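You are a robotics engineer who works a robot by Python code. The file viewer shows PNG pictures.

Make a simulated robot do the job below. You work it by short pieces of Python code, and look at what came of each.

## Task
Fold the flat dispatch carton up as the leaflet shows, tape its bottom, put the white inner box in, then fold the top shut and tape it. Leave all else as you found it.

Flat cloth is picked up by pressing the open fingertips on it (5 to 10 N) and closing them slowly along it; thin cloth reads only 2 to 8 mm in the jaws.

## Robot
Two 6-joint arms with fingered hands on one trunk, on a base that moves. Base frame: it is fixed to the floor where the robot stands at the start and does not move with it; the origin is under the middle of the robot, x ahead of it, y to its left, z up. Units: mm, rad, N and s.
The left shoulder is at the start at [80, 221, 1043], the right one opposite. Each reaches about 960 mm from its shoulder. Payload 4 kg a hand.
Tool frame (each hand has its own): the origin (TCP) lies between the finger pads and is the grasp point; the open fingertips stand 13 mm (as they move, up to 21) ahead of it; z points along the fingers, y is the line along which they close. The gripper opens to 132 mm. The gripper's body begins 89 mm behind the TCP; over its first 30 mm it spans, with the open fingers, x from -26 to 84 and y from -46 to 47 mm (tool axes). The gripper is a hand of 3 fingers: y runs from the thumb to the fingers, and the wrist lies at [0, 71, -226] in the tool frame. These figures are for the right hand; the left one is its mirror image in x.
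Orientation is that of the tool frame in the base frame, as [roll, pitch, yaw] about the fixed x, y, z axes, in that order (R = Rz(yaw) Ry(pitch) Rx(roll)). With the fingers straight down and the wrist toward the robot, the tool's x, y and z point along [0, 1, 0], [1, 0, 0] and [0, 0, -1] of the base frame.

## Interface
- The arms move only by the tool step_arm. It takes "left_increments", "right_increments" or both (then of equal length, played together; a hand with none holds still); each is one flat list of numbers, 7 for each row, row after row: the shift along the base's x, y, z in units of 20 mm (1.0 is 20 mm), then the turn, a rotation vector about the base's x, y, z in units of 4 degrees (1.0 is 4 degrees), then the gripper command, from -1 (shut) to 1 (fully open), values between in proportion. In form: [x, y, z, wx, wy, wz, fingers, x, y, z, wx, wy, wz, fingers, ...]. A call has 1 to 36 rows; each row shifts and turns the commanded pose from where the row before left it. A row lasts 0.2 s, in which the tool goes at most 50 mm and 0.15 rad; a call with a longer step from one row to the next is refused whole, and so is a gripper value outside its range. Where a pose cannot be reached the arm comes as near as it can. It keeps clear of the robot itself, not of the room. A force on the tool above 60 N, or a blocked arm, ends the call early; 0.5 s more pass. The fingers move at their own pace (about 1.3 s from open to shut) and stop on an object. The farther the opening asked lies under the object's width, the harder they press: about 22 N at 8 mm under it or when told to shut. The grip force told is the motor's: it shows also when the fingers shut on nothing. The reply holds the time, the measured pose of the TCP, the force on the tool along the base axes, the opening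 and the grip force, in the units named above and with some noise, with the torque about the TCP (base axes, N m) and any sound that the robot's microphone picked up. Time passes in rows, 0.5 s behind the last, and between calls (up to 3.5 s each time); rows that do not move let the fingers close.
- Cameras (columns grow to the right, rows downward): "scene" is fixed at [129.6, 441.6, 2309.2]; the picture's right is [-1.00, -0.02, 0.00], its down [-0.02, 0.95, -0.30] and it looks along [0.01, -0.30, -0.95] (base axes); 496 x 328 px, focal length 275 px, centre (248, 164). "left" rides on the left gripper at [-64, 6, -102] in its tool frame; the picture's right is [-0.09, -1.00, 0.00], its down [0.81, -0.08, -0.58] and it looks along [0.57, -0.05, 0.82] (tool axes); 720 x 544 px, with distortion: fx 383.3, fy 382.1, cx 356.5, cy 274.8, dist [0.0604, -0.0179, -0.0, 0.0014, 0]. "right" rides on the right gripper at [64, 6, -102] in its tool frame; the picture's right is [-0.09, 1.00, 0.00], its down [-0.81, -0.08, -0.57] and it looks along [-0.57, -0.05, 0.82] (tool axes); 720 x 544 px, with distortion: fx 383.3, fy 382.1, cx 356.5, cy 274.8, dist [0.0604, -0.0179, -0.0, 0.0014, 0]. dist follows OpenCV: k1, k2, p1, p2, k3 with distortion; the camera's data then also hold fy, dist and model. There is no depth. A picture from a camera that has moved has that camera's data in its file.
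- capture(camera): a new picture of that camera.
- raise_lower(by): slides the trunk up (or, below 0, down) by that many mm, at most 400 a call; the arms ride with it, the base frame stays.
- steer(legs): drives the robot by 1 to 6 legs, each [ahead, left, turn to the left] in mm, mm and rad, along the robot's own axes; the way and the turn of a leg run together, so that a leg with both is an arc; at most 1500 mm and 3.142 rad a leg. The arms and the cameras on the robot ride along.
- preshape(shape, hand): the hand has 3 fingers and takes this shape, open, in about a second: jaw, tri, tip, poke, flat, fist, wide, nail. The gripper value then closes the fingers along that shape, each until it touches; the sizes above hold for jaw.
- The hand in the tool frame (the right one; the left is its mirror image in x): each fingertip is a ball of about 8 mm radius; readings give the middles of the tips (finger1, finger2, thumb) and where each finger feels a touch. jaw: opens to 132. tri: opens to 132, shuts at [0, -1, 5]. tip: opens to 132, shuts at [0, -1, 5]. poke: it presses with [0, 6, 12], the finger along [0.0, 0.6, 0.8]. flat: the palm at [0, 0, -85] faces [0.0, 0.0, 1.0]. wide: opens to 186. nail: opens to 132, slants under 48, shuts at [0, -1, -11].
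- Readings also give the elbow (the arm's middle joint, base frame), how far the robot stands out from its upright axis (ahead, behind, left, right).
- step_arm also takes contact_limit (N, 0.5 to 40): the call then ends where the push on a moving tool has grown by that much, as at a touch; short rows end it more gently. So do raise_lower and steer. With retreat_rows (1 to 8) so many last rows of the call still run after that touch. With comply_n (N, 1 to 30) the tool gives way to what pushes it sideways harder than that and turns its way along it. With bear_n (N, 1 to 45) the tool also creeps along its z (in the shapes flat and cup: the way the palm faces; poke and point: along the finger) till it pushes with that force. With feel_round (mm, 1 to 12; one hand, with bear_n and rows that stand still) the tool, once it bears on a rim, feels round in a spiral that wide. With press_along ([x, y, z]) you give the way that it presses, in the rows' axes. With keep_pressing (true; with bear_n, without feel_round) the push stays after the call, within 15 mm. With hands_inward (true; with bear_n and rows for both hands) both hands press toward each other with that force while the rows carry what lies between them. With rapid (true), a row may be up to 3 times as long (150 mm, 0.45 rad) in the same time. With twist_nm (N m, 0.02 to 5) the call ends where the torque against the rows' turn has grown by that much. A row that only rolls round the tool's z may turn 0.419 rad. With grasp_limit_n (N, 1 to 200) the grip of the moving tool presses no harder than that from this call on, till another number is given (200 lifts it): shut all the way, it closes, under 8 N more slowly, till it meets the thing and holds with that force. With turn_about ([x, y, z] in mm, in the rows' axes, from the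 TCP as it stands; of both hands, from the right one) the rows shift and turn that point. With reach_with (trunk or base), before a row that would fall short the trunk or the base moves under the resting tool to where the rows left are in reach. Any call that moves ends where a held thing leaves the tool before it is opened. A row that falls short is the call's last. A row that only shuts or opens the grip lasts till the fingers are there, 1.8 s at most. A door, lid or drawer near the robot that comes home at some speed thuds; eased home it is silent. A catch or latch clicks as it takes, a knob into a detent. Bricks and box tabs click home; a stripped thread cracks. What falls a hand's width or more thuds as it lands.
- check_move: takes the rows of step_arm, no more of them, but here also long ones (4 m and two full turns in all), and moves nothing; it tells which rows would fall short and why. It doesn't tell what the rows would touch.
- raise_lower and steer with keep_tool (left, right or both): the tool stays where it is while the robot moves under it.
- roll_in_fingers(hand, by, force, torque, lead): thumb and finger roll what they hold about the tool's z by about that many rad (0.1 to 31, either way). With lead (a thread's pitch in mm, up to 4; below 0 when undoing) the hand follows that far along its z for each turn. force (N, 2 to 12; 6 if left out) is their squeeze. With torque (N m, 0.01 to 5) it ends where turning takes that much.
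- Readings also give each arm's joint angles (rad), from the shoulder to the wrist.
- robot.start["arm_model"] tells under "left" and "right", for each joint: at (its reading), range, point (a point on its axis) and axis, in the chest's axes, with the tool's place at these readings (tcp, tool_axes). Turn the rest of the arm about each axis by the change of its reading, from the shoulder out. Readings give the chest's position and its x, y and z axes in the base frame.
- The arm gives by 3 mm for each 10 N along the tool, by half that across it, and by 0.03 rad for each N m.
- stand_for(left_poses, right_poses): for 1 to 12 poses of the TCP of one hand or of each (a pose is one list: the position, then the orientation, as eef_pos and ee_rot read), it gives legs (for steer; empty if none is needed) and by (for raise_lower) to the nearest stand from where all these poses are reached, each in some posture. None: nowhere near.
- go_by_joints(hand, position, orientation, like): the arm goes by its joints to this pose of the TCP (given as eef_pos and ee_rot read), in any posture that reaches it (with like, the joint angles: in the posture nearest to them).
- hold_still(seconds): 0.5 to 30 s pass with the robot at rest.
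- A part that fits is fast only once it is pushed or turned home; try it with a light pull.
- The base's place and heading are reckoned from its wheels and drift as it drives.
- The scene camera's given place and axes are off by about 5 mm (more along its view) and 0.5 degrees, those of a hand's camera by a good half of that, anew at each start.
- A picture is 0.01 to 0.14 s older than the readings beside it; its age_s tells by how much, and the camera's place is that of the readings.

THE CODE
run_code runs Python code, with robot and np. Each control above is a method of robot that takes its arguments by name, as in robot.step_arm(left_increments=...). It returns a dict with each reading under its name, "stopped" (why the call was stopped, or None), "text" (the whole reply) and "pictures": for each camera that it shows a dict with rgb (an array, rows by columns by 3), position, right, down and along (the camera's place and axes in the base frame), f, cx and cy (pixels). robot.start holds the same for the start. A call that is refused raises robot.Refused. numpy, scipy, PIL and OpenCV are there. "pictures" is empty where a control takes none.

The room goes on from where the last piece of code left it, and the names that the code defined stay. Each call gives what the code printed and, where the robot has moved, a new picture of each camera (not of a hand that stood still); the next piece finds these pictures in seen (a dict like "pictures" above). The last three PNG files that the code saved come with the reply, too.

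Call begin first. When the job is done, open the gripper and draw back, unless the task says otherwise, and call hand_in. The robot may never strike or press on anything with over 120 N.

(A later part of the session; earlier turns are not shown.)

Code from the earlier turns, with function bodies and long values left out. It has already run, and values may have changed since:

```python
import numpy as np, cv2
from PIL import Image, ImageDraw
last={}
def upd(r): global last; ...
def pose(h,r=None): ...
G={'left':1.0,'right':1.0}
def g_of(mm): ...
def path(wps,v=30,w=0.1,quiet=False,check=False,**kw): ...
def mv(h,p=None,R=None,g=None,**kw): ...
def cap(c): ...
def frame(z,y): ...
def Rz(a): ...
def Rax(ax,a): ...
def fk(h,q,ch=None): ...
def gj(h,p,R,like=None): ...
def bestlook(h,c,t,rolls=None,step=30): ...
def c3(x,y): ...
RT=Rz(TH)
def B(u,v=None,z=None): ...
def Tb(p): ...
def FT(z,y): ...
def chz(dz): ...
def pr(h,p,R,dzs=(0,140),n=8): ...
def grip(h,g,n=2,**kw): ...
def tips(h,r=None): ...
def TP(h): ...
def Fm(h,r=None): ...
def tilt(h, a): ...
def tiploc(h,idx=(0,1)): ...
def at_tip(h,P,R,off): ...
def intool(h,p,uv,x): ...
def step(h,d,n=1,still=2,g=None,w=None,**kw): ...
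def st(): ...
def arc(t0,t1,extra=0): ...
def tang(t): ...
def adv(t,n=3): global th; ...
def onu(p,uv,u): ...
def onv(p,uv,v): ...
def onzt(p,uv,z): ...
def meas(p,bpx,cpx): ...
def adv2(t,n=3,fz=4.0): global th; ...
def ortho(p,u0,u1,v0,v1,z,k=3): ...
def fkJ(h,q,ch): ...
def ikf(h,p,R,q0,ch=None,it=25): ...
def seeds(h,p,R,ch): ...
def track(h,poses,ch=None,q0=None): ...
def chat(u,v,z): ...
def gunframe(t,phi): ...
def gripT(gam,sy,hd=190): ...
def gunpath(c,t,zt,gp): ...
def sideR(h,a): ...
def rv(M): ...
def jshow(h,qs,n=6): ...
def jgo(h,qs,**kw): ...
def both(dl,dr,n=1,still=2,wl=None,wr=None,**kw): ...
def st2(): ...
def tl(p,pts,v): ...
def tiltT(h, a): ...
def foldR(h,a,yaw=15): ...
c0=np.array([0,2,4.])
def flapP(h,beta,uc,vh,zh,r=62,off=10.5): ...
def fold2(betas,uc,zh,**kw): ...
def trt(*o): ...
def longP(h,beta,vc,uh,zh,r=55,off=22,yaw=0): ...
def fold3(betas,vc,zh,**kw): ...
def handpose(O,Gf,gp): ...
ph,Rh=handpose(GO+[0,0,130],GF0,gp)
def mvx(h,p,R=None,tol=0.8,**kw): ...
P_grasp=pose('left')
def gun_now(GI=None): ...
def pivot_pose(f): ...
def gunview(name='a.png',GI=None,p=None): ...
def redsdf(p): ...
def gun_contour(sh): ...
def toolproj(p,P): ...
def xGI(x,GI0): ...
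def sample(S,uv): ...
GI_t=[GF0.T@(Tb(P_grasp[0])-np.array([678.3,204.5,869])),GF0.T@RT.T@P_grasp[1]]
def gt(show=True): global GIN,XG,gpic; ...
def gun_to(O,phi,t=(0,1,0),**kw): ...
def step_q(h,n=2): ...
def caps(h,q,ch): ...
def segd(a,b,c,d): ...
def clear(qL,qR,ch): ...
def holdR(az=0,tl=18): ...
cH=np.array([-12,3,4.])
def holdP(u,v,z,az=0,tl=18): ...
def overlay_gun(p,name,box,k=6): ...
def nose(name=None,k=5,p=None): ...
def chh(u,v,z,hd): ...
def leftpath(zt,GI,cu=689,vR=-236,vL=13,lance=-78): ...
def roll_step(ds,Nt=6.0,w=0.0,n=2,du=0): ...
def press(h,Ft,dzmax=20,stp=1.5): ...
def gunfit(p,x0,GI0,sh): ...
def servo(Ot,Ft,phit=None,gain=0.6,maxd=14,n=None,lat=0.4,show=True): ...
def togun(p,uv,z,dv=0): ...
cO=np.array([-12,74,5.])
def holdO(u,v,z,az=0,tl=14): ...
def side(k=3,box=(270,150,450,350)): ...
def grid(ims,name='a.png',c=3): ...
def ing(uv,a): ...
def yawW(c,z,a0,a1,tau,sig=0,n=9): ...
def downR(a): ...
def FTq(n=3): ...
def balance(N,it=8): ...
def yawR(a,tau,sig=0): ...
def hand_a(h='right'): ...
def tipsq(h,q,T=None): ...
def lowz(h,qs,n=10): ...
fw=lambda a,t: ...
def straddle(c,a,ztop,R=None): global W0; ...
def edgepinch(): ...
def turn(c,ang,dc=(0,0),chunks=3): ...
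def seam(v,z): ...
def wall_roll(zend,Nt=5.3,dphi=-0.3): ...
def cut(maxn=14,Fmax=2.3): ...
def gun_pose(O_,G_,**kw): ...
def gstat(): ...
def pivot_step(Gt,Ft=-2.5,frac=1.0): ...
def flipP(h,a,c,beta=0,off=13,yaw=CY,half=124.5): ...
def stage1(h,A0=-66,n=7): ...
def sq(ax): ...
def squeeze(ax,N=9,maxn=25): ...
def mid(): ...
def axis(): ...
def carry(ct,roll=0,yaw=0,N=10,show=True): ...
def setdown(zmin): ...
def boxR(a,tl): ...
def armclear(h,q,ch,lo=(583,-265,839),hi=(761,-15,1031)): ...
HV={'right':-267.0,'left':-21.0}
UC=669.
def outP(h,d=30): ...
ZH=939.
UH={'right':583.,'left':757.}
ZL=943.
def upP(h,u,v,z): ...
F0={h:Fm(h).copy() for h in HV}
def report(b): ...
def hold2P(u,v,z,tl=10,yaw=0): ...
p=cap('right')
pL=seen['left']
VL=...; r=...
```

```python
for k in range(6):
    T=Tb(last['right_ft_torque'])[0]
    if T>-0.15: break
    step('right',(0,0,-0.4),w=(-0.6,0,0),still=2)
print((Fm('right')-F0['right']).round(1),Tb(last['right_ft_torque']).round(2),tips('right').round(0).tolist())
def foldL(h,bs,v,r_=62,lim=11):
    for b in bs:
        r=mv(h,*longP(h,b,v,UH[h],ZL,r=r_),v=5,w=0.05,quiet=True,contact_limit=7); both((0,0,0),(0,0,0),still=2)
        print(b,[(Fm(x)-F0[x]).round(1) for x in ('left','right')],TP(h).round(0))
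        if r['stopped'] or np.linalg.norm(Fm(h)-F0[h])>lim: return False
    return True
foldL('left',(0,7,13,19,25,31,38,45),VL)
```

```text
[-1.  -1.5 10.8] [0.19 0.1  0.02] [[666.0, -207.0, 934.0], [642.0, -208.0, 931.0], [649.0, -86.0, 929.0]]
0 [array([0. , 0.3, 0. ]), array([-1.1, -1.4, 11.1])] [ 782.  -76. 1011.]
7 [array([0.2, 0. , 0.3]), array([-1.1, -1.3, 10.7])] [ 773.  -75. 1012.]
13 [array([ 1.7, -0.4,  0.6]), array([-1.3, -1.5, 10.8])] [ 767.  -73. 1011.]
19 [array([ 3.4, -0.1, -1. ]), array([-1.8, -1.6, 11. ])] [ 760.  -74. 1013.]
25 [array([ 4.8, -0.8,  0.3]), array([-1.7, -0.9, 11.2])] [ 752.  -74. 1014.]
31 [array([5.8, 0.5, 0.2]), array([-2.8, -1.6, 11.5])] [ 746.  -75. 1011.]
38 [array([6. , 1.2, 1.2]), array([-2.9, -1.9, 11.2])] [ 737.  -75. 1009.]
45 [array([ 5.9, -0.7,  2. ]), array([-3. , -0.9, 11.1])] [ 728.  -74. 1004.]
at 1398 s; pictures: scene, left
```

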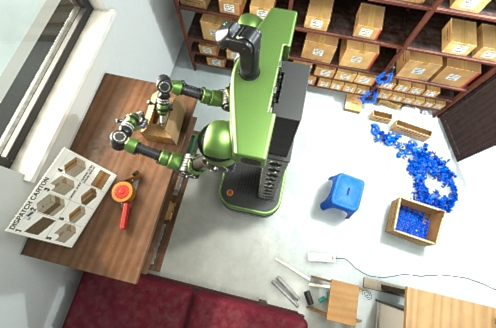

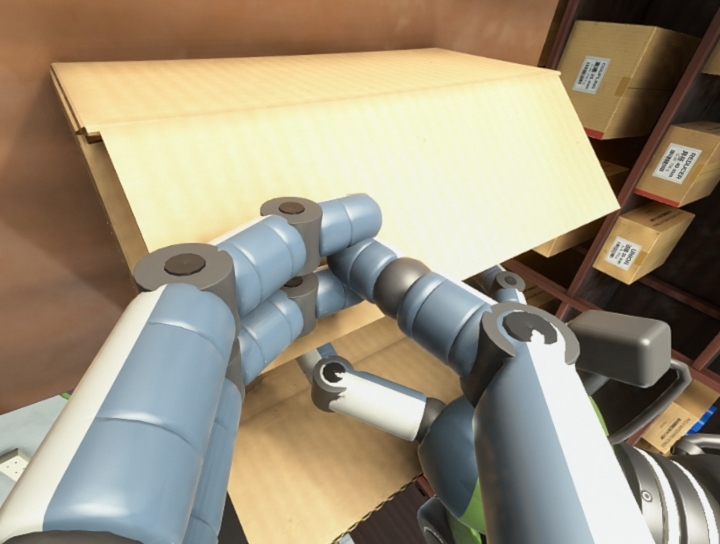

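```python
foldL('left',(52,59,66,72,77),VL)
```

```text
52 [array([ 5.1, -1. ,  2.7]), array([-2.7, -1.1, 11.1])] [ 722.  -73. 1000.]
59 [array([4.3, 1.1, 2.7]), array([-2.5, -1.7, 11. ])] [715. -75. 994.]
66 [array([ 3.8, -0.3,  3.1]), array([-2.4, -1. , 10.8])] [709. -75. 988.]
72 [array([ 2.4, -1.7,  3.9]), array([-1.8, -0.6, 10.9])] [705. -74. 980.]
77 [array([ 2.5, -0.4,  3.5]), array([-1.9, -1.2, 10.7])] [702. -73. 973.]
at 1406 s; pictures: scene, left
```

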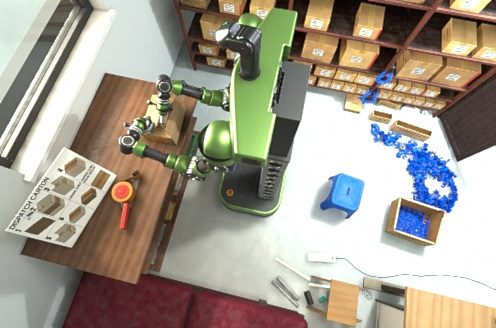

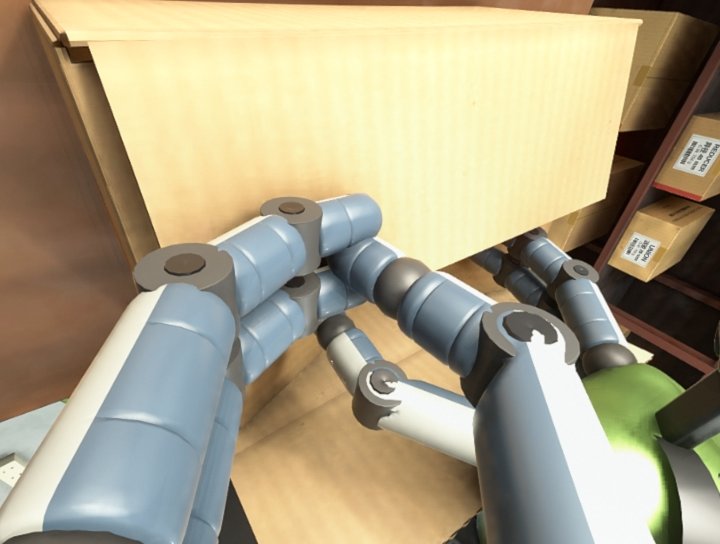

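```python
p0,R0=pose('right')
r=mv('right',p0+[0,0,25],v=5,quiet=True); both((0,0,0),(0,0,0),still=2); print([(Fm(x)-F0[x]).round(1) for x in ('left','right')])
r=mv('right',p0+[0,0,85],v=12,quiet=True,contact_limit=4)
print([(Fm(x)-F0[x]).round(1) for x in ('left','right')])
foldL('left',(82,86,89),VL,lim=9)
r=path({'right':[hold2P(645,-165,1052,14,2.4)+(g_of(107),),upP('right',610,-190,1085)+(-1.0,)]},v=12,quiet=True); step_q('right',10); st2(); print(last['right_joint angles'],last['right_fingertips'])
```

```text
[array([ 1.1, -0.7,  3.2]), array([ 0.1, -0.4,  0.9])]
[array([0.6, 0. , 3.6]), array([-1. ,  0.6,  0.1])]
82 [array([2.1, 0.5, 3.2]), array([-0.4, -0.1,  0.4])] [699. -74. 967.]
86 [array([1.3, 0.5, 3.4]), array([ 0.1, -0.2,  0.2])] [698. -75. 964.]
89 [array([ 1.4, -1.1,  3.2]), array([0.3, 0.2, 0.5])] [698. -76. 958.]
R [ 610.976 -193.216 1090.5  ] [ 0.01  -0.049 -0.16 ] | L [697.963 -76.246 959.   ] [0.313 0.708 2.84 ]
[0.216, 0.239, 0.0, 2.079, 1.508, -1.895, 2.278] [[11.5, 3.2, 4.9], [-11.9, 4.0, 3.2], [0.1, -1.5, 2.2]]
at 1421 s; pictures: scene, right, left
```

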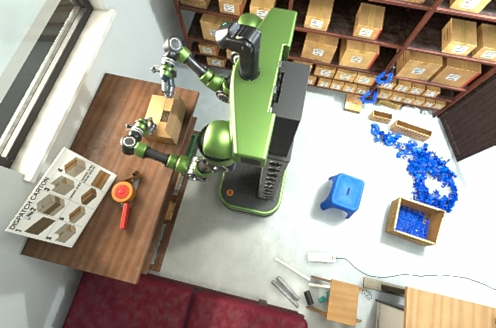

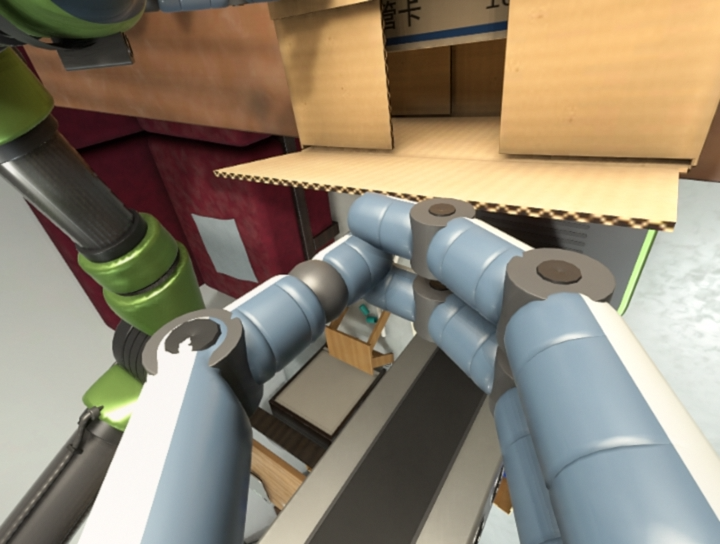

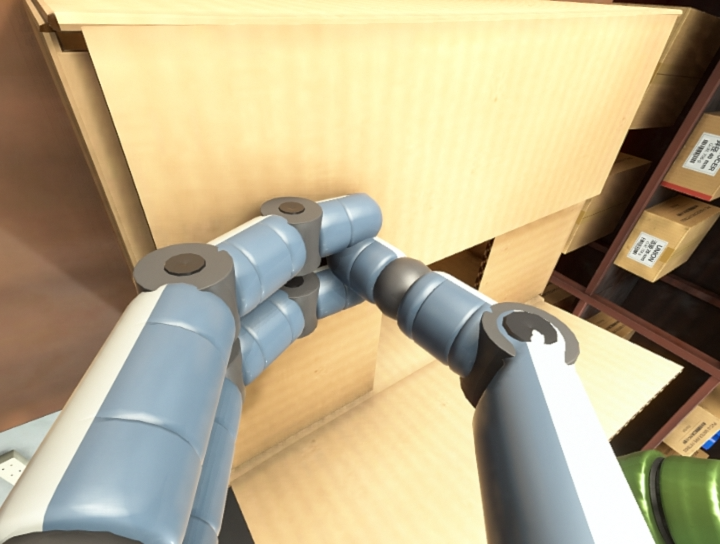

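```python
for k in range(8):
    if (Fm('left')-F0['left'])[2]>8: break
    step('left',(0,0,-1.2),still=2); print(TP('left')[2].round(1),(Fm('left')-F0['left']).round(1),end=' | ')
p=cap('right'); print('\nnear top',onzt(p,(215,173),1029).round(1),onzt(p,(674,226),1029).round(1),'crease',onzt(p,(300,148),943).round(1),onzt(p,(680,168),943).round(1))
VR=-128.; UH['right']=588.5
r=path({'right':[upP('right',555,VR-15,1080),upP('right',556,VR,1004)]},v=12,quiet=True,contact_limit=3); step_q('right',3); F0['right']=Fm('right').copy()
if not r['stopped']: foldL('right',(0,7,13,19,25,31,38,45),VR)
```

```text
956.8 [0.2 0.1 3.1] | 957.3 [ 0.9 -0.7  3.6] | 956.8 [ 2.  -0.5  5.2] | 955.8 [ 2.6 -0.9  7.1] | 955.7 [ 1.1 -1.5  7.9] | 955.4 [ 1.9 -0.8 10.4] | 
near top [ 594.3  -36.9 1029. ] [ 607.5 -268.4 1029. ] crease [584.2 -30.6 943. ] [ 595.8 -269.8  943. ]
0 [array([ 1.3, -0.9, 10. ]), array([ 0. ,  0.1, -0. ])] [ 564. -129. 1010.]
7 [array([ 1.6, -1.3,  9.3]), array([-0.6,  0. ,  0.1])] [ 576. -129. 1012.]
13 [array([ 2.3, -1.1,  9.4]), array([-2.3, -0.5, -0.6])] [ 580. -129. 1012.]
19 [array([ 2.7, -1.1,  9.2]), array([-4.9, -0.3, -0.1])] [ 588. -129. 1012.]
25 [array([ 3.6, -1.3,  9. ]), array([-5.3, -1.2, -0. ])] [ 595. -129. 1014.]
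31 [array([ 3.8, -0.5,  8.9]), array([-5.8, -1.5,  1. ])] [ 603. -129. 1012.]
38 [array([ 3.9, -0.8,  8.7]), array([-5.8, -1. ,  1.2])] [ 610. -129. 1008.]
45 [array([2.6, 0.3, 9.1]), array([-5.4, -0.7,  2. ])] [ 619. -129. 1005.]
at 1451 s; pictures: scene, right, left
```

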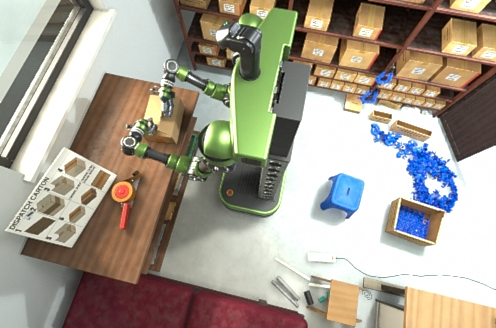

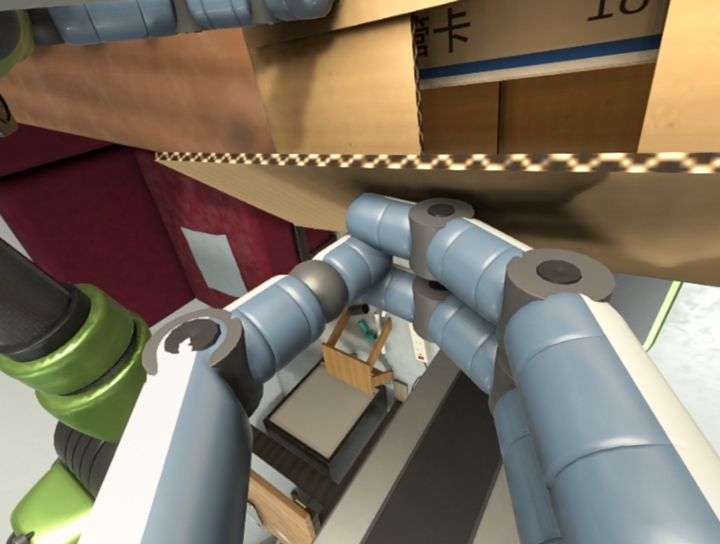

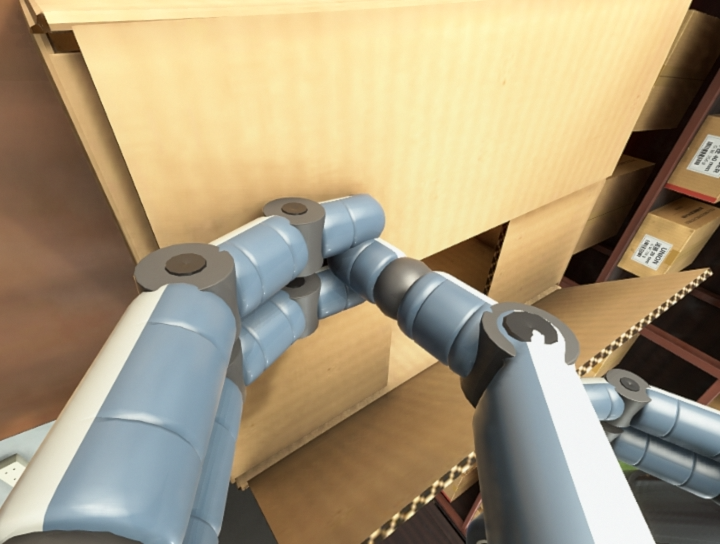

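```python
ok=foldL('right',(52,59,66,72,78,83,87,90),VR,lim=9)
if ok:
    for k in range(6):
        if (Fm('right')-F0['right'])[2]>8: break
        step('right',(0,0,-1.0),still=2); print(TP('right')[2].round(1),(Fm('right')-F0['right']).round(1),end=' | ')
print(tips('left').round(1),tips('right').round(1))
```

```text
52 [array([2.5, 0.6, 9.3]), array([-4.6,  0.1,  2.4])] [ 627. -128.  999.]
59 [array([2. , 0. , 9.2]), array([-4.1,  0.7,  2.9])] [ 635. -130.  995.]
66 [array([2.5, 0.5, 9.5]), array([-2.8, -0.1,  3.4])] [ 638. -128.  987.]
72 [array([1.8, 0.6, 9.6]), array([-2.4,  0.1,  2.7])] [ 643. -127.  980.]
78 [array([1.6, 0.1, 9.3]), array([-1.4,  1.4,  3.7])] [ 647. -131.  973.]
83 [array([1.5, 1.3, 9.5]), array([-1.1, -1.6,  3.4])] [ 648. -127.  967.]
87 [array([1.6, 0.2, 9.9]), array([-0.8,  0.2,  3.2])] [ 651. -128.  962.]
90 [array([0.7, 0. , 9.9]), array([0.9, 1.3, 4.3])] [ 651. -130.  958.]
958.1 [0.3 0.5 4.4] | 955.6 [-0.4  0.5  4.7] | 955.3 [-0.5  0.6  6.6] | 955.2 [-0.8  0.5  7.6] | 955.1 [-0.3 -0.2  9.9] | [[709.4 -74.9 952.2]
 [685.  -75.6 953.1]
 [696.1 -74.  954.6]] [[ 664.1 -128.9  951.2]
 [ 639.1 -129.9  951.8]
 [ 651.5 -128.8  954.2]]
at 1472 s; pictures: scene, right
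```

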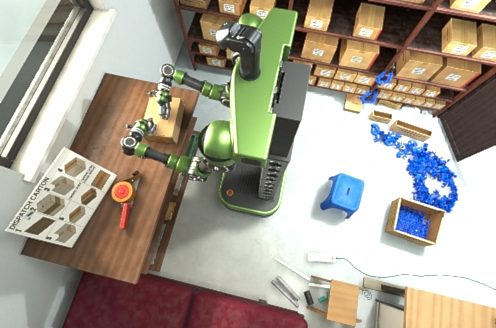

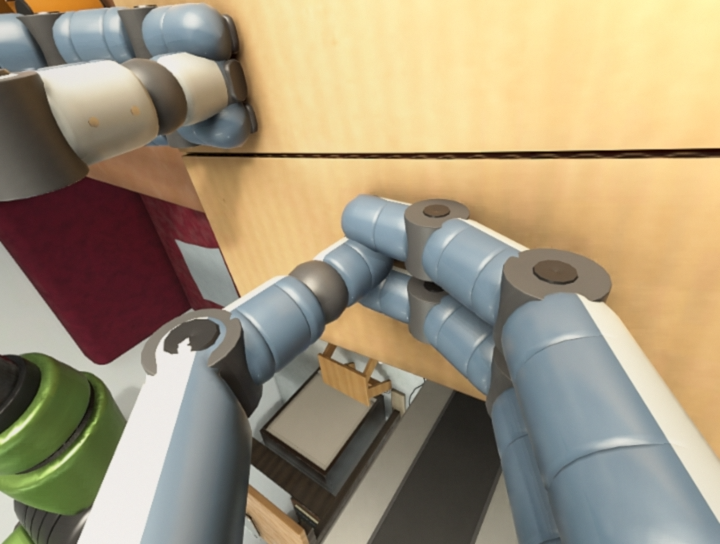

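```python
p=cap('right'); S=np.array([onzt(p,uv,944) for uv in ((185,154),(280,155),(400,156),(560,155),(719,153))]); print(S.round(1)); print(np.polyfit(S[:,1],S[:,0],1))
pl_=cap('left')
both((0,0,12),(0,0,12),n=4); both((6,0,30),(-6,0,30),n=5); both((0,30,90),(0,-30,70),n=6); st2()
Image.fromarray(pl_['rgb']).save('a.png')
```

```text
[[ 669.3  -33.4  944. ]
 [ 675.3  -91.6  944. ]
 [ 680.  -138.9  944. ]
 [ 684.  -177.9  944. ]
 [ 686.5 -202.1  944. ]]
[ -0.102 665.927]
R [ 644.035 -160.533 1064.2  ] [-0.148 -0.419  0.25 ] | L [ 702.688  -44.325 1083.   ] [-0.144  0.103  0.55 ]
at 1479 s; pictures: scene, right, left, a.png
```

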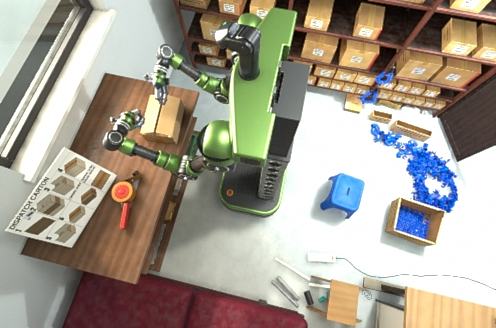

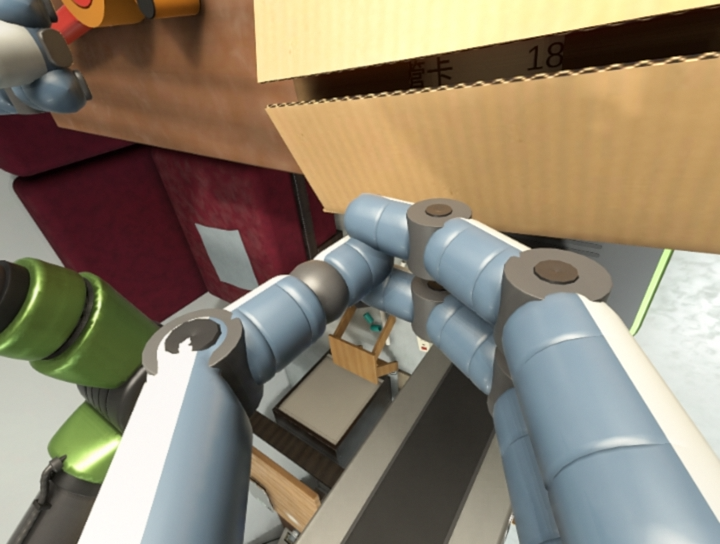

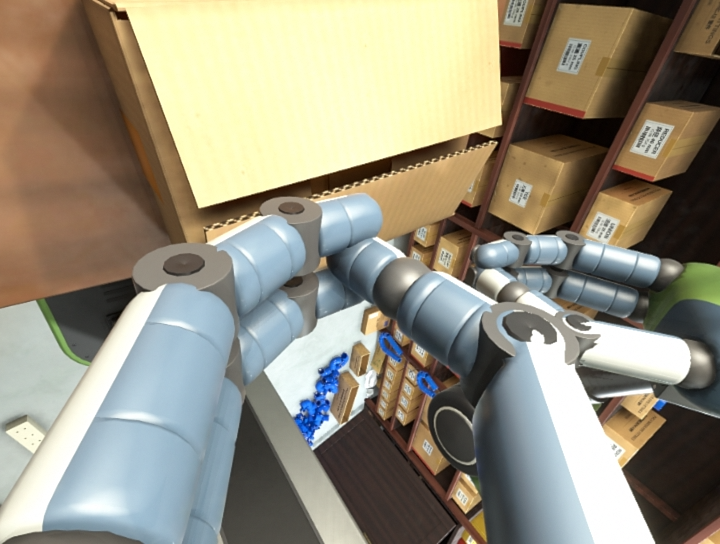

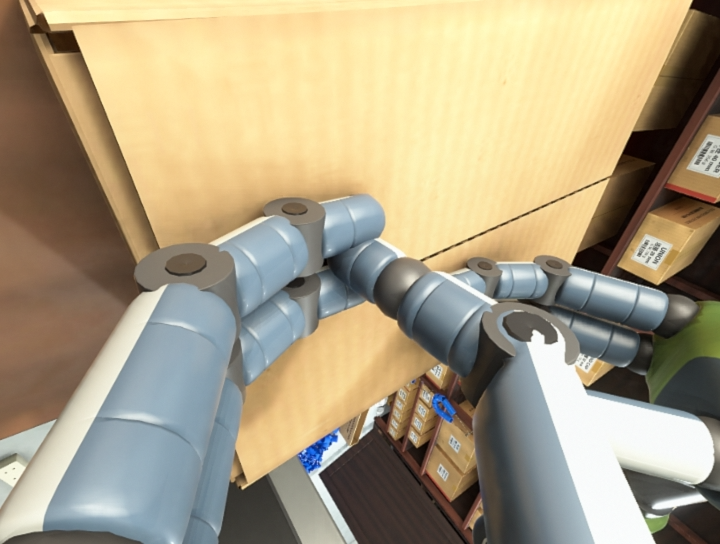

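```python
GIx=xGI(np.array([0,1.5,9.5,3,-0.7,-0.8]),GI_t)
def toppath(cu,cv,yaw,zt=944):
    t=Rz(yaw)@[0,1,0]; c=np.array([cu,cv,0]); L=[]
    for s_,z,ph in ((-112,12,0),(-50,12,0),(30,12,0),(108,12,0),(108,12,30),(108,12,60),(108,12,85),(137,-10,98),(135,-48,98),(138,-46,70),(138,-44,38)):
        L.append(handpose(c+t*s_+[0,0,zt+z],gunframe(t,ph),GIx))
    return L
for cz in (1380,1404,1430):
  for yaw,cu,cv in ((5.8,681,-145),(0,670,-120),(-3,670,-120),(-3,660,-120),(-6,665,-120)):
    ch=chat(134,-76,cz); W=toppath(cu,cv,yaw); m,Q=track('left',W,ch,[-1.0,0.2,0,2.0,-0.6,-1.0,2.3])
    p_,R_,pts=fk('left',Q[8],ch)
    print(cz,yaw,cu,cv,'m %.2f'%m,'j4max %.2f'%Q[:,4].max(),'j3max %.2f'%Q[:,3].max(),'TCP',Tb(p_).round(0),'flange',Tb(p_+R_@[0,26,-172]).round(0),'wrist',Tb(pts[5]).round(0),'el',Tb(pts[3]).round(0))
```

```text
1380 5.8 681 -145 m -0.09 j4max 2.95 j3max 2.42 TCP [642. 177. 904.] flange [476. 208. 862.] wrist [426. 206. 814.] el [ 153.  128. 1008.]
1380 0 670 -120 m 0.09 j4max 2.77 j3max 2.45 TCP [664. 204. 904.] flange [502. 252. 862.] wrist [451. 255. 814.] el [ 191.  135. 1004.]
1380 -3 670 -120 m 0.13 j4max 2.73 j3max 2.44 TCP [681. 204. 904.] flange [522. 260. 862.] wrist [471. 266. 814.] el [ 211.  145. 1003.]
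1380 -3 660 -120 m 0.10 j4max 2.72 j3max 2.46 TCP [671. 204. 904.] flange [512. 260. 862.] wrist [461. 266. 814.] el [ 203.  141. 1004.]
1380 -6 665 -120 m 0.13 j4max 2.69 j3max 2.44 TCP [693. 203. 904.] flange [537. 267. 862.] wrist [487. 276. 814.] el [ 228.  153. 1004.]
1404 5.8 681 -145 m -0.09 j4max 2.96 j3max 2.36 TCP [642. 177. 904.] flange [476. 208. 862.] wrist [426. 206. 814.] el [ 168.  133. 1030.]
1404 0 670 -120 m 0.08 j4max 2.78 j3max 2.40 TCP [664. 204. 904.] flange [502. 252. 862.] wrist [451. 255. 814.] el [ 206.  143. 1028.]
1404 -3 670 -120 m 0.12 j4max 2.74 j3max 2.39 TCP [681. 204. 904.] flange [522. 260. 862.] wrist [471. 266. 814.] el [ 227.  152. 1028.]
1404 -3 660 -120 m 0.13 j4max 2.73 j3max 2.42 TCP [671. 204. 904.] flange [512. 260. 862.] wrist [461. 266. 814.] el [ 219.  148. 1028.]
1404 -6 665 -120 m 0.16 j4max 2.70 j3max 2.39 TCP [693. 203. 904.] flange [537. 267. 862.] wrist [487. 276. 814.] el [ 245.  161. 1029.]
1430 5.8 681 -145 m -0.10 j4max 2.96 j3max 2.30 TCP [642. 177. 904.] flange [476. 208. 862.] wrist [426. 206. 814.] el [ 189.  138. 1054.]
1430 0 670 -120 m 0.08 j4max 2.78 j3max 2.35 TCP [664. 204. 904.] flange [502. 252. 862.] wrist [451. 255. 814.] el [ 228.  152. 1054.]
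1430 -3 670 -120 m 0.12 j4max 2.74 j3max 2.34 TCP [681. 204. 904.] flange [522. 260. 862.] wrist [471. 266. 814.] el [ 250.  163. 1056.]
1430 -3 660 -120 m 0.13 j4max 2.73 j3max 2.37 TCP [671. 204. 904.] flange [512. 260. 862.] wrist [461. 266. 814.] el [ 240.  159. 1055.]
1430 -6 665 -120 m 0.16 j4max 2.70 j3max 2.34 TCP [693. 203. 904.] flange [537. 267. 862.] wrist [487. 276. 814.] el [ 269.  172. 1059.]
at 1479 s; pictures: none, as the robot has not moved
```

```python
def wallP(h,c,yaw,off,z=915):
    sg=1 if h=='right' else -1; R=Rz(yaw)@foldR(h,40,0)
    return (B(np.array([c[0],c[1],z])+Rz(yaw)@[0,-sg*(124.5+off),0])-R@c0,R)
cc=(680.7,-145)
r=path({h:[wallP(h,cc,5.8,50,1050),wallP(h,cc,5.8,35,915),wallP(h,cc,5.8,20,915)] for h in HV},v=15,quiet=True); both((0,0,0),(0,0,0),still=4)
F0={h:Fm(h).copy() for h in HV}; print(last['left_joint angles'],last['right_joint angles'])
squeeze(axis(),N=5.5)
print(np.degrees(np.arctan2(-axis()[0],axis()[1])))
```

```text
[0.185, 0.251, 0.0, 1.813, 1.585, -1.691, 2.054] [0.391, 0.436, 0.0, 1.539, 1.693, -2.011, 1.986]
sq [ 0.1 -0.1] gap 223.2 [ 672.6  -18.2 1058. ] [ 683.6 -241.1 1057. ] [[False, False, False], [False, False, False]]
2.8328166136435944
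at 1510 s; pictures: scene, right, left
```

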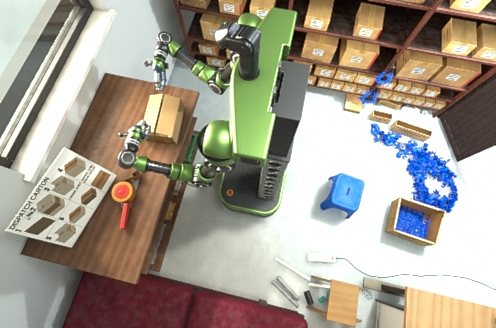

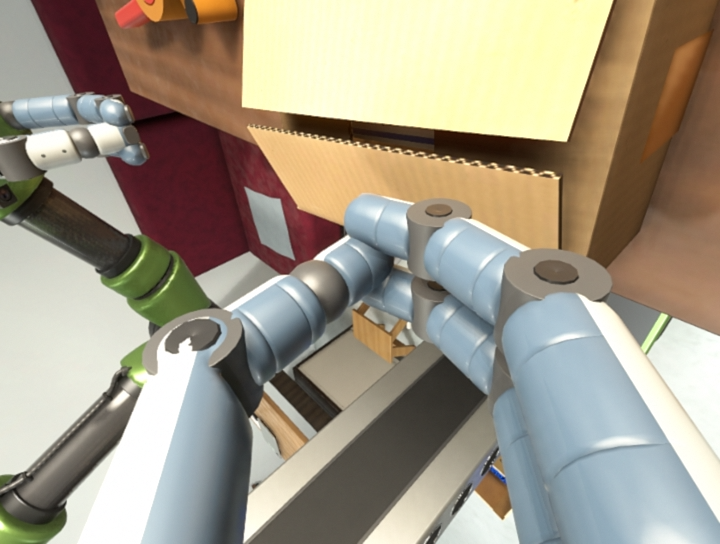

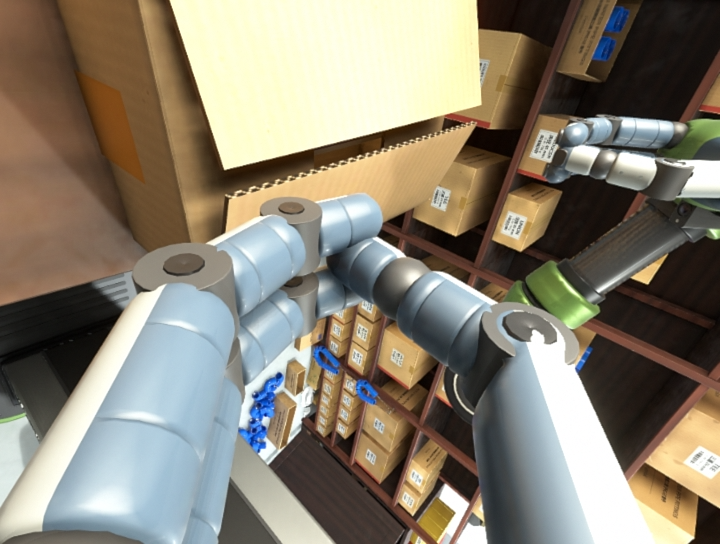

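```python
def wallP(h,c,yaw,off,z=915):
    sg=1 if h=='right' else -1; R=foldR(h,40,15)
    return (B(np.array([c[0],c[1],z])+Rz(yaw)@[0,-sg*(124.5+off),0])-R@c0,R)
def go(wps,tol=4,**kw):
    r=path(wps,quiet=True,**kw)
    err=max(np.linalg.norm(pose(h)[0]-wps[h][-1][0]) for h in wps)
    if r['stopped'] or err>tol: raise RuntimeError('move fell short by %.1f: %s'%(err,[l for l in r['text'].split('\n') if 'reach' in l or 'stop' in l]))
    return r
WW={h:[wallP(h,cc,5.8,45,1040),wallP(h,cc,5.8,35,915),wallP(h,cc,5.8,20,915)] for h in HV}
for h in HV: m,Q=track(h,WW[h],q0=last[h+'_joint angles']); print(h,round(m,2),Q[:,5].round(2))
go(WW,v=15); both((0,0,0),(0,0,0),still=4)
F0={h:Fm(h).copy() for h in HV}
squeeze(axis(),N=5.5,maxn=16)
print(np.degrees(np.arctan2(-axis()[0],axis()[1])))
```

```text
right 0.22 [-1.78 -1.78 -1.76]
left 0.47 [-1.54 -1.51 -1.47]
sq [6.5 5.5] gap 273.2 [667.2 -10.3 920.1] [ 693.2 -282.3  917.8] [[False, False, False], [False, True, False]]
5.4802357458945785
at 1528 s; pictures: scene, right, left
```

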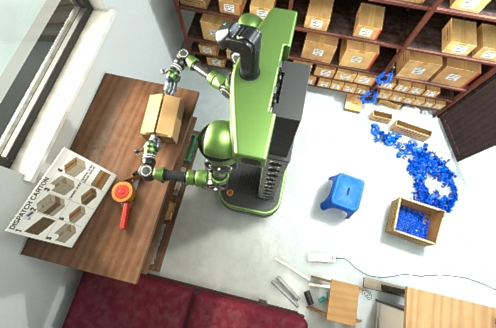

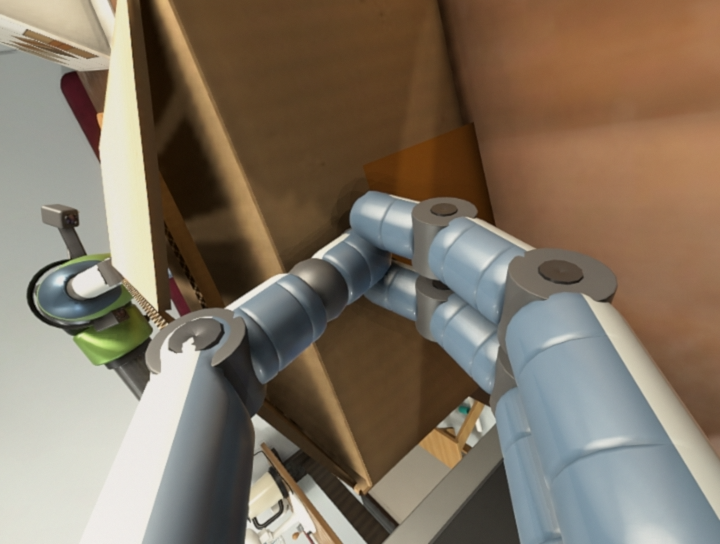

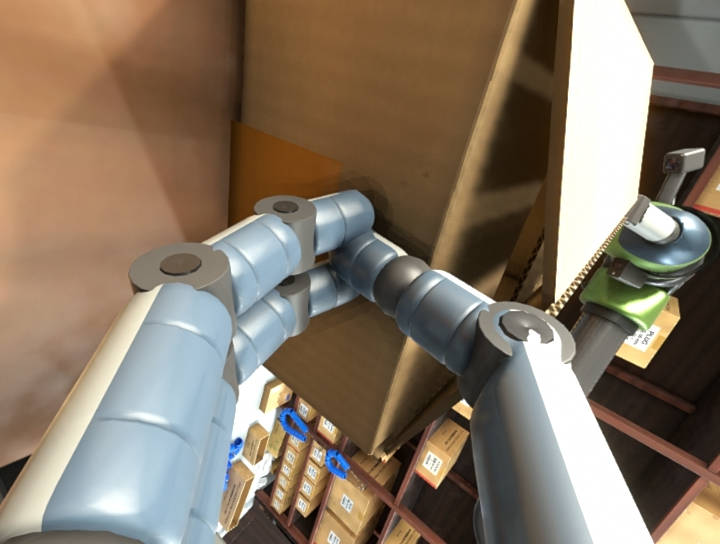

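```python
z0=mid()[2]
carry((671,-133,z0+0.5),0,-3.2,N=6); carry((662,-120,z0+0.5),0,-3.2,N=6)
ax=axis(); cm=mid(); yaw_=np.degrees(np.arctan2(-ax[0],ax[1])); print(cm,yaw_)
both(ax*5,-ax*5,n=3); both(ax*20,-ax*20,n=3)
go({h:[wallP(h,cm,yaw_,40,1045)] for h in HV},v=15)
pL,pR=cap('left'),cap('right'); grid([pL['rgb'],pR['rgb']],c=2)
```

```text
[ 670.8 -132.6  920.1] sq [6.  5.8] Fz 0.1 [[0, 0, 0], [0, 1, 0]] j5 -1.539 -1.676
[ 661.3 -120.6  919.4] sq [4.3 4.8] Fz 2.8 [[0, 0, 0], [0, 1, 0]] j5 -1.623 -1.618
[ 661.297 -120.603  919.35 ] -0.8833275050950354
at 1538 s; pictures: scene, right, left, a.png
```

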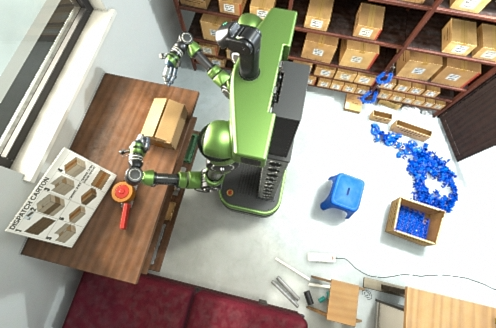

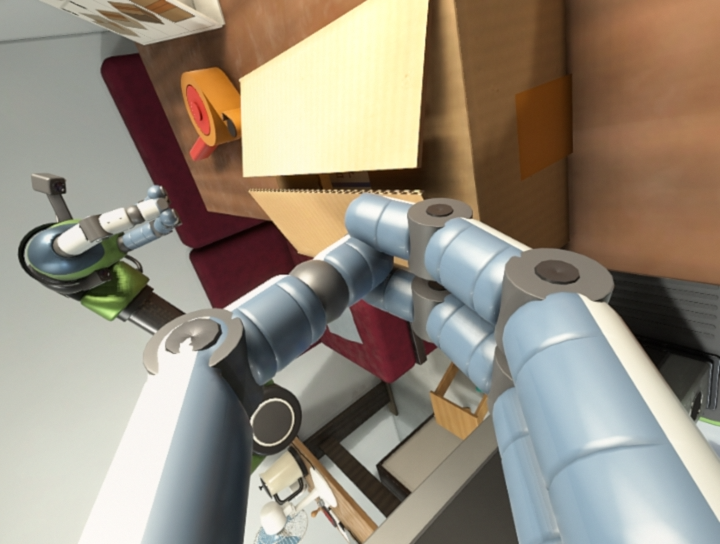

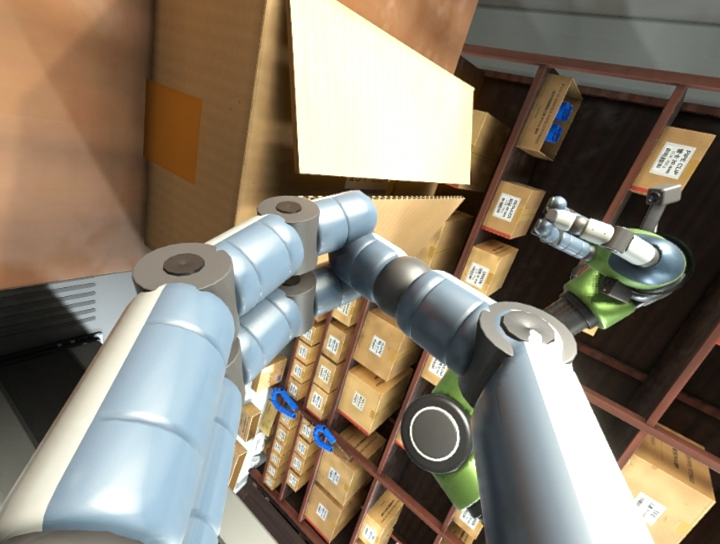

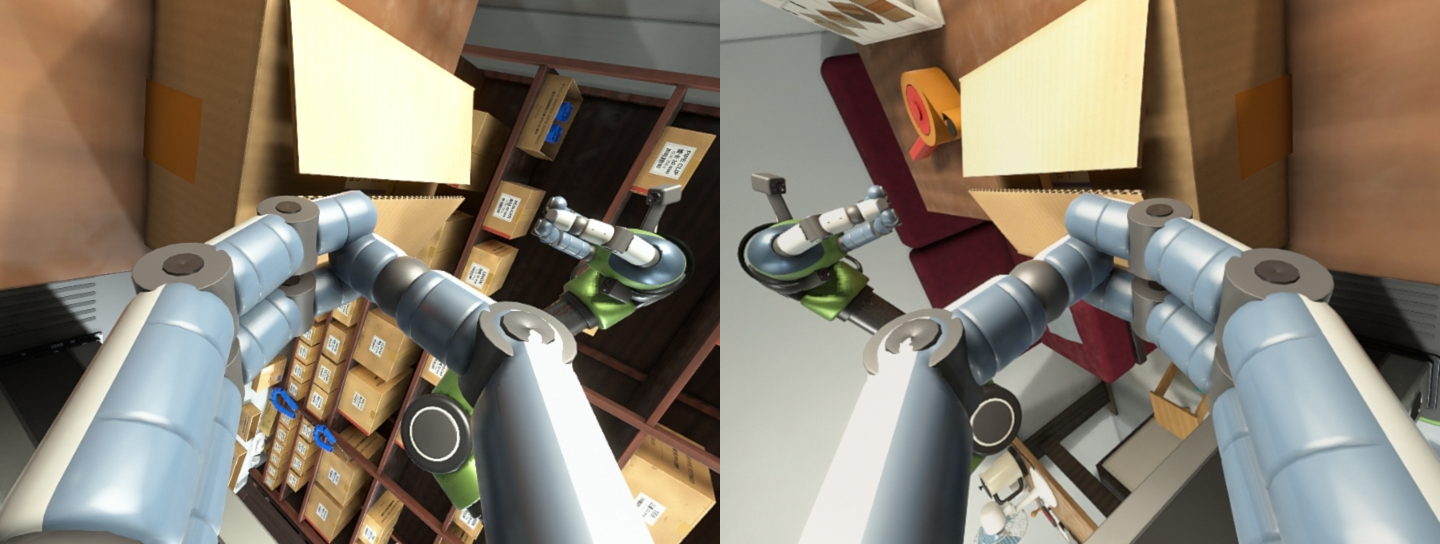

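```python
print('far L',trt((pL,(300,174)),(pR,(244,176))),'far R',trt((pL,(470,184)),(pR,(417,167))),'near R',trt((pL,(463,197)),(pR,(421,191))))
print('table edge',onzt(pL,(5,290),839).round(0),onzt(pL,(130,275),839).round(0),onzt(pR,(715,283),839).round(0),onzt(pR,(200,210),839).round(0))
print(cH,cO,Tb(P_grasp[0]) if isinstance(P_grasp,tuple) else P_grasp,(RT.T@Rh).round(2))
for cz in (1404,1430,1453,1480):
    ch=chat(134,-76,cz); out=''
    for vr,uo,sv in ((-100,10,-232),(-100,10,-192),(-100,-62,-192),(-100,-62,-120),(-100,-62,-60),(-100,-62,-15)):
        qL,e1,m1=ikf('left',*handpose(np.array([662,sv,956.]),gunframe((0,1,0),0),GIx),[-1.0,0.2,0,2.0,-0.6,-1.0,2.3],ch)
        qR,e2,m2=ikf('right',*holdP(662+uo,vr,953,10,12),[-0.3,-0.22,0,1.7,1.43,-0.58,0.19],ch)
        out+=' | c%.0f mL%.2f j5R%.2f'%(clear(qL,qR,ch),m1,qR[5])
    print(cz,out)
```

```text
far L (array([669.876,  -3.079, 971.231]), [0.3, 0.3]) far R (array([ 667.703, -239.421,  971.769]), [0.7, 0.7]) near R (array([ 654.54 , -237.546,  970.428]), [0.3, 0.3])
table edge [554.  82. 839.] [551.  13. 839.] [ 553. -323.  839.] [557. 788. 839.]
[-12.   3.   4.] [-12.  74.   5.] [717.284 387.201 874.1  ] [[-0.02 -1.   -0.01]
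 [-0.95  0.02 -0.31]
 [ 0.31  0.   -0.95]]
1404  | c80 mL0.56 j5R-0.57 | c67 mL0.46 j5R-0.57 | c74 mL0.46 j5R-0.44 | c60 mL0.30 j5R-0.44 | c64 mL0.20 j5R-0.44 | c74 mL0.15 j5R-0.44
1430  | c81 mL0.60 j5R-0.55 | c67 mL0.50 j5R-0.55 | c74 mL0.50 j5R-0.42 | c60 mL0.35 j5R-0.42 | c63 mL0.25 j5R-0.42 | c74 mL0.20 j5R-0.42
1453  | c82 mL0.64 j5R-0.54 | c67 mL0.55 j5R-0.54 | c74 mL0.55 j5R-0.41 | c60 mL0.40 j5R-0.41 | c63 mL0.30 j5R-0.41 | c74 mL0.25 j5R-0.41
1480  | c80 mL0.70 j5R-0.53 | c67 mL0.60 j5R-0.53 | c74 mL0.60 j5R-0.41 | c60 mL0.46 j5R-0.41 | c63 mL0.36 j5R-0.41 | c74 mL0.31 j5R-0.41
at 1538 s; pictures: none, as the robot has not moved
```

```python
r=upd(robot.raise_lower(by=1430-last['chest position'][2]))
Pg=B(720.0,381.5,874.1)
qa,e,m=ikf('left',Pg+B(0,25,85),Rh,[0.67,0.426,0,1.225,0.749,-1.203,2.566]); print(qa,e,m)
qb,e,m=ikf('left',Pg+B(-30,-60,190),Rh,qa); print(qb,e,m)
jshow('left',[qb,qa],5)
G['left']=g_of(60)
jgo('left',[qb,qa]); mvx('left',Pg+B(0,20,76),Rh)
p=cap('left'); Image.fromarray(p['rgb']).resize((1440,1088),Image.BICUBIC).save('a.png')
```

```text
[ 0.637  0.502  0.     1.348  0.631 -1.427  2.633] 0.1824643146728882 0.3687529731492405
[ 0.533  0.418  0.     1.811  0.58  -1.689  2.925] 0.002904148888574854 0.076954374511077
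   [ 682.  108. 1067.] wr [ 615.  289. 1204.] el [ 318.  183. 1067.]
   [ 693.  178. 1055.] wr [ 621.  323. 1228.] el [ 338.  200. 1076.]
   [ 695.  250. 1055.] wr [ 623.  358. 1252.] el [ 355.  220. 1087.]
   [ 690.  321. 1064.] wr [ 621.  393. 1279.] el [ 370.  241. 1099.]
   [ 702.  344. 1040.] wr [ 633.  415. 1254.] el [ 373.  249. 1103.]
   [ 711.  365. 1014.] wr [ 642.  437. 1228.] el [ 376.  257. 1107.]
   [717. 386. 987.] wr [ 648.  458. 1201.] el [ 378.  265. 1112.]
   [720. 406. 959.] wr [ 651.  478. 1174.] el [ 380.  273. 1116.]
left at [720.576 407.796 957.3  ] [0.639, 0.499, 0.0, 1.351, 0.632, -1.429, 2.63]
at 1550 s; pictures: scene, right, left, a.png
```

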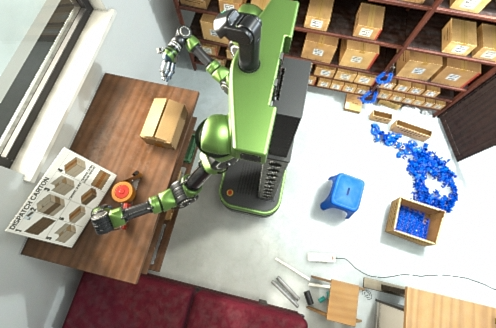

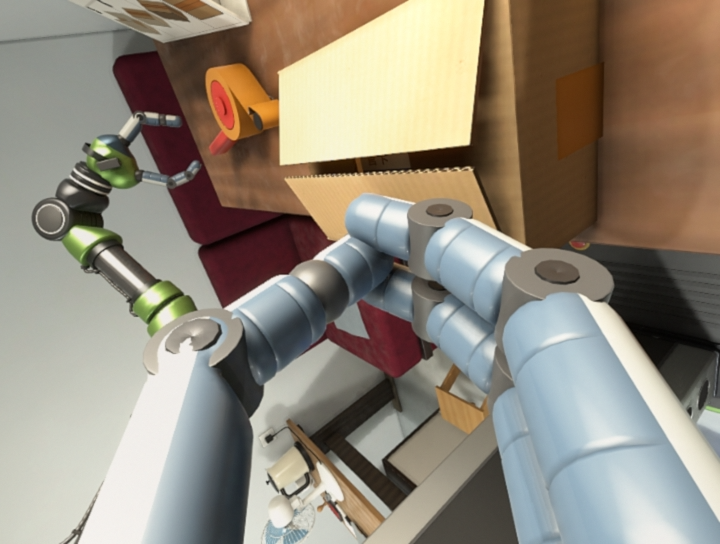

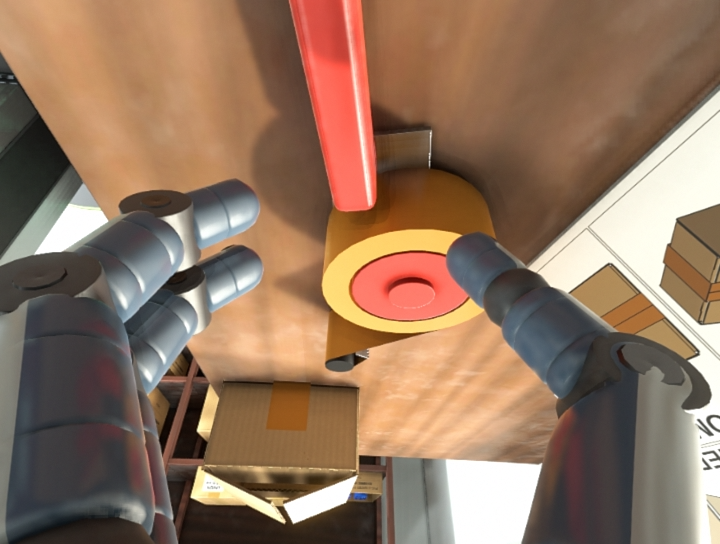

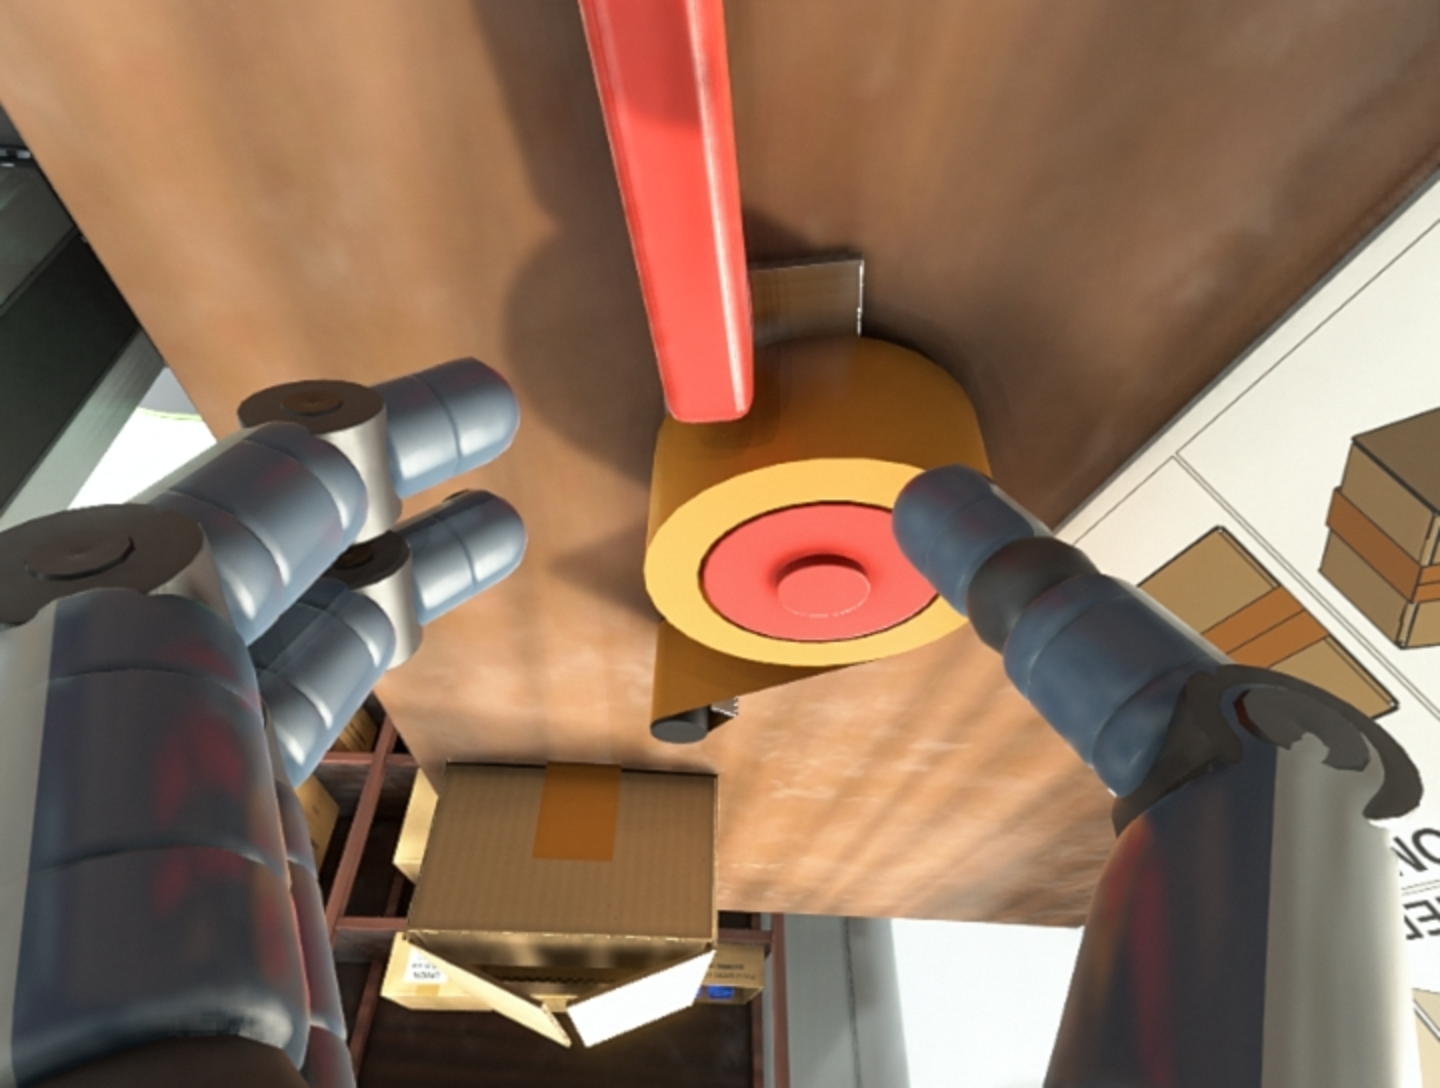

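```python
hub=onzt(p,(411.5,294),898); rol=onzt(p,(340,365),895.5); h1=onzt(p,(354,205),885); h2=onzt(p,(325.5,5),885)
print(hub.round(1),rol.round(1),h1.round(1),h2.round(1),np.degrees(np.arctan2(*(hub-rol)[:2])),np.degrees(np.arctan2(*(h2-h1)[:2])))
for uv in ((223,381),(358,387)): print(onzt(p,uv,839).round(1))
ortho(p,620,840,150,480,890,3).save('a.png')
```

```text
[759.1 307.8 898. ] [720.6 192.4 895.5] [720.4 364.  885. ] [705.7 447.2 885. ] 18.44285185961234 -10.036618711264126
[571.7  -7.5 839. ]
[749.8  -7.  839. ]
at 1550 s; pictures: a.png
```

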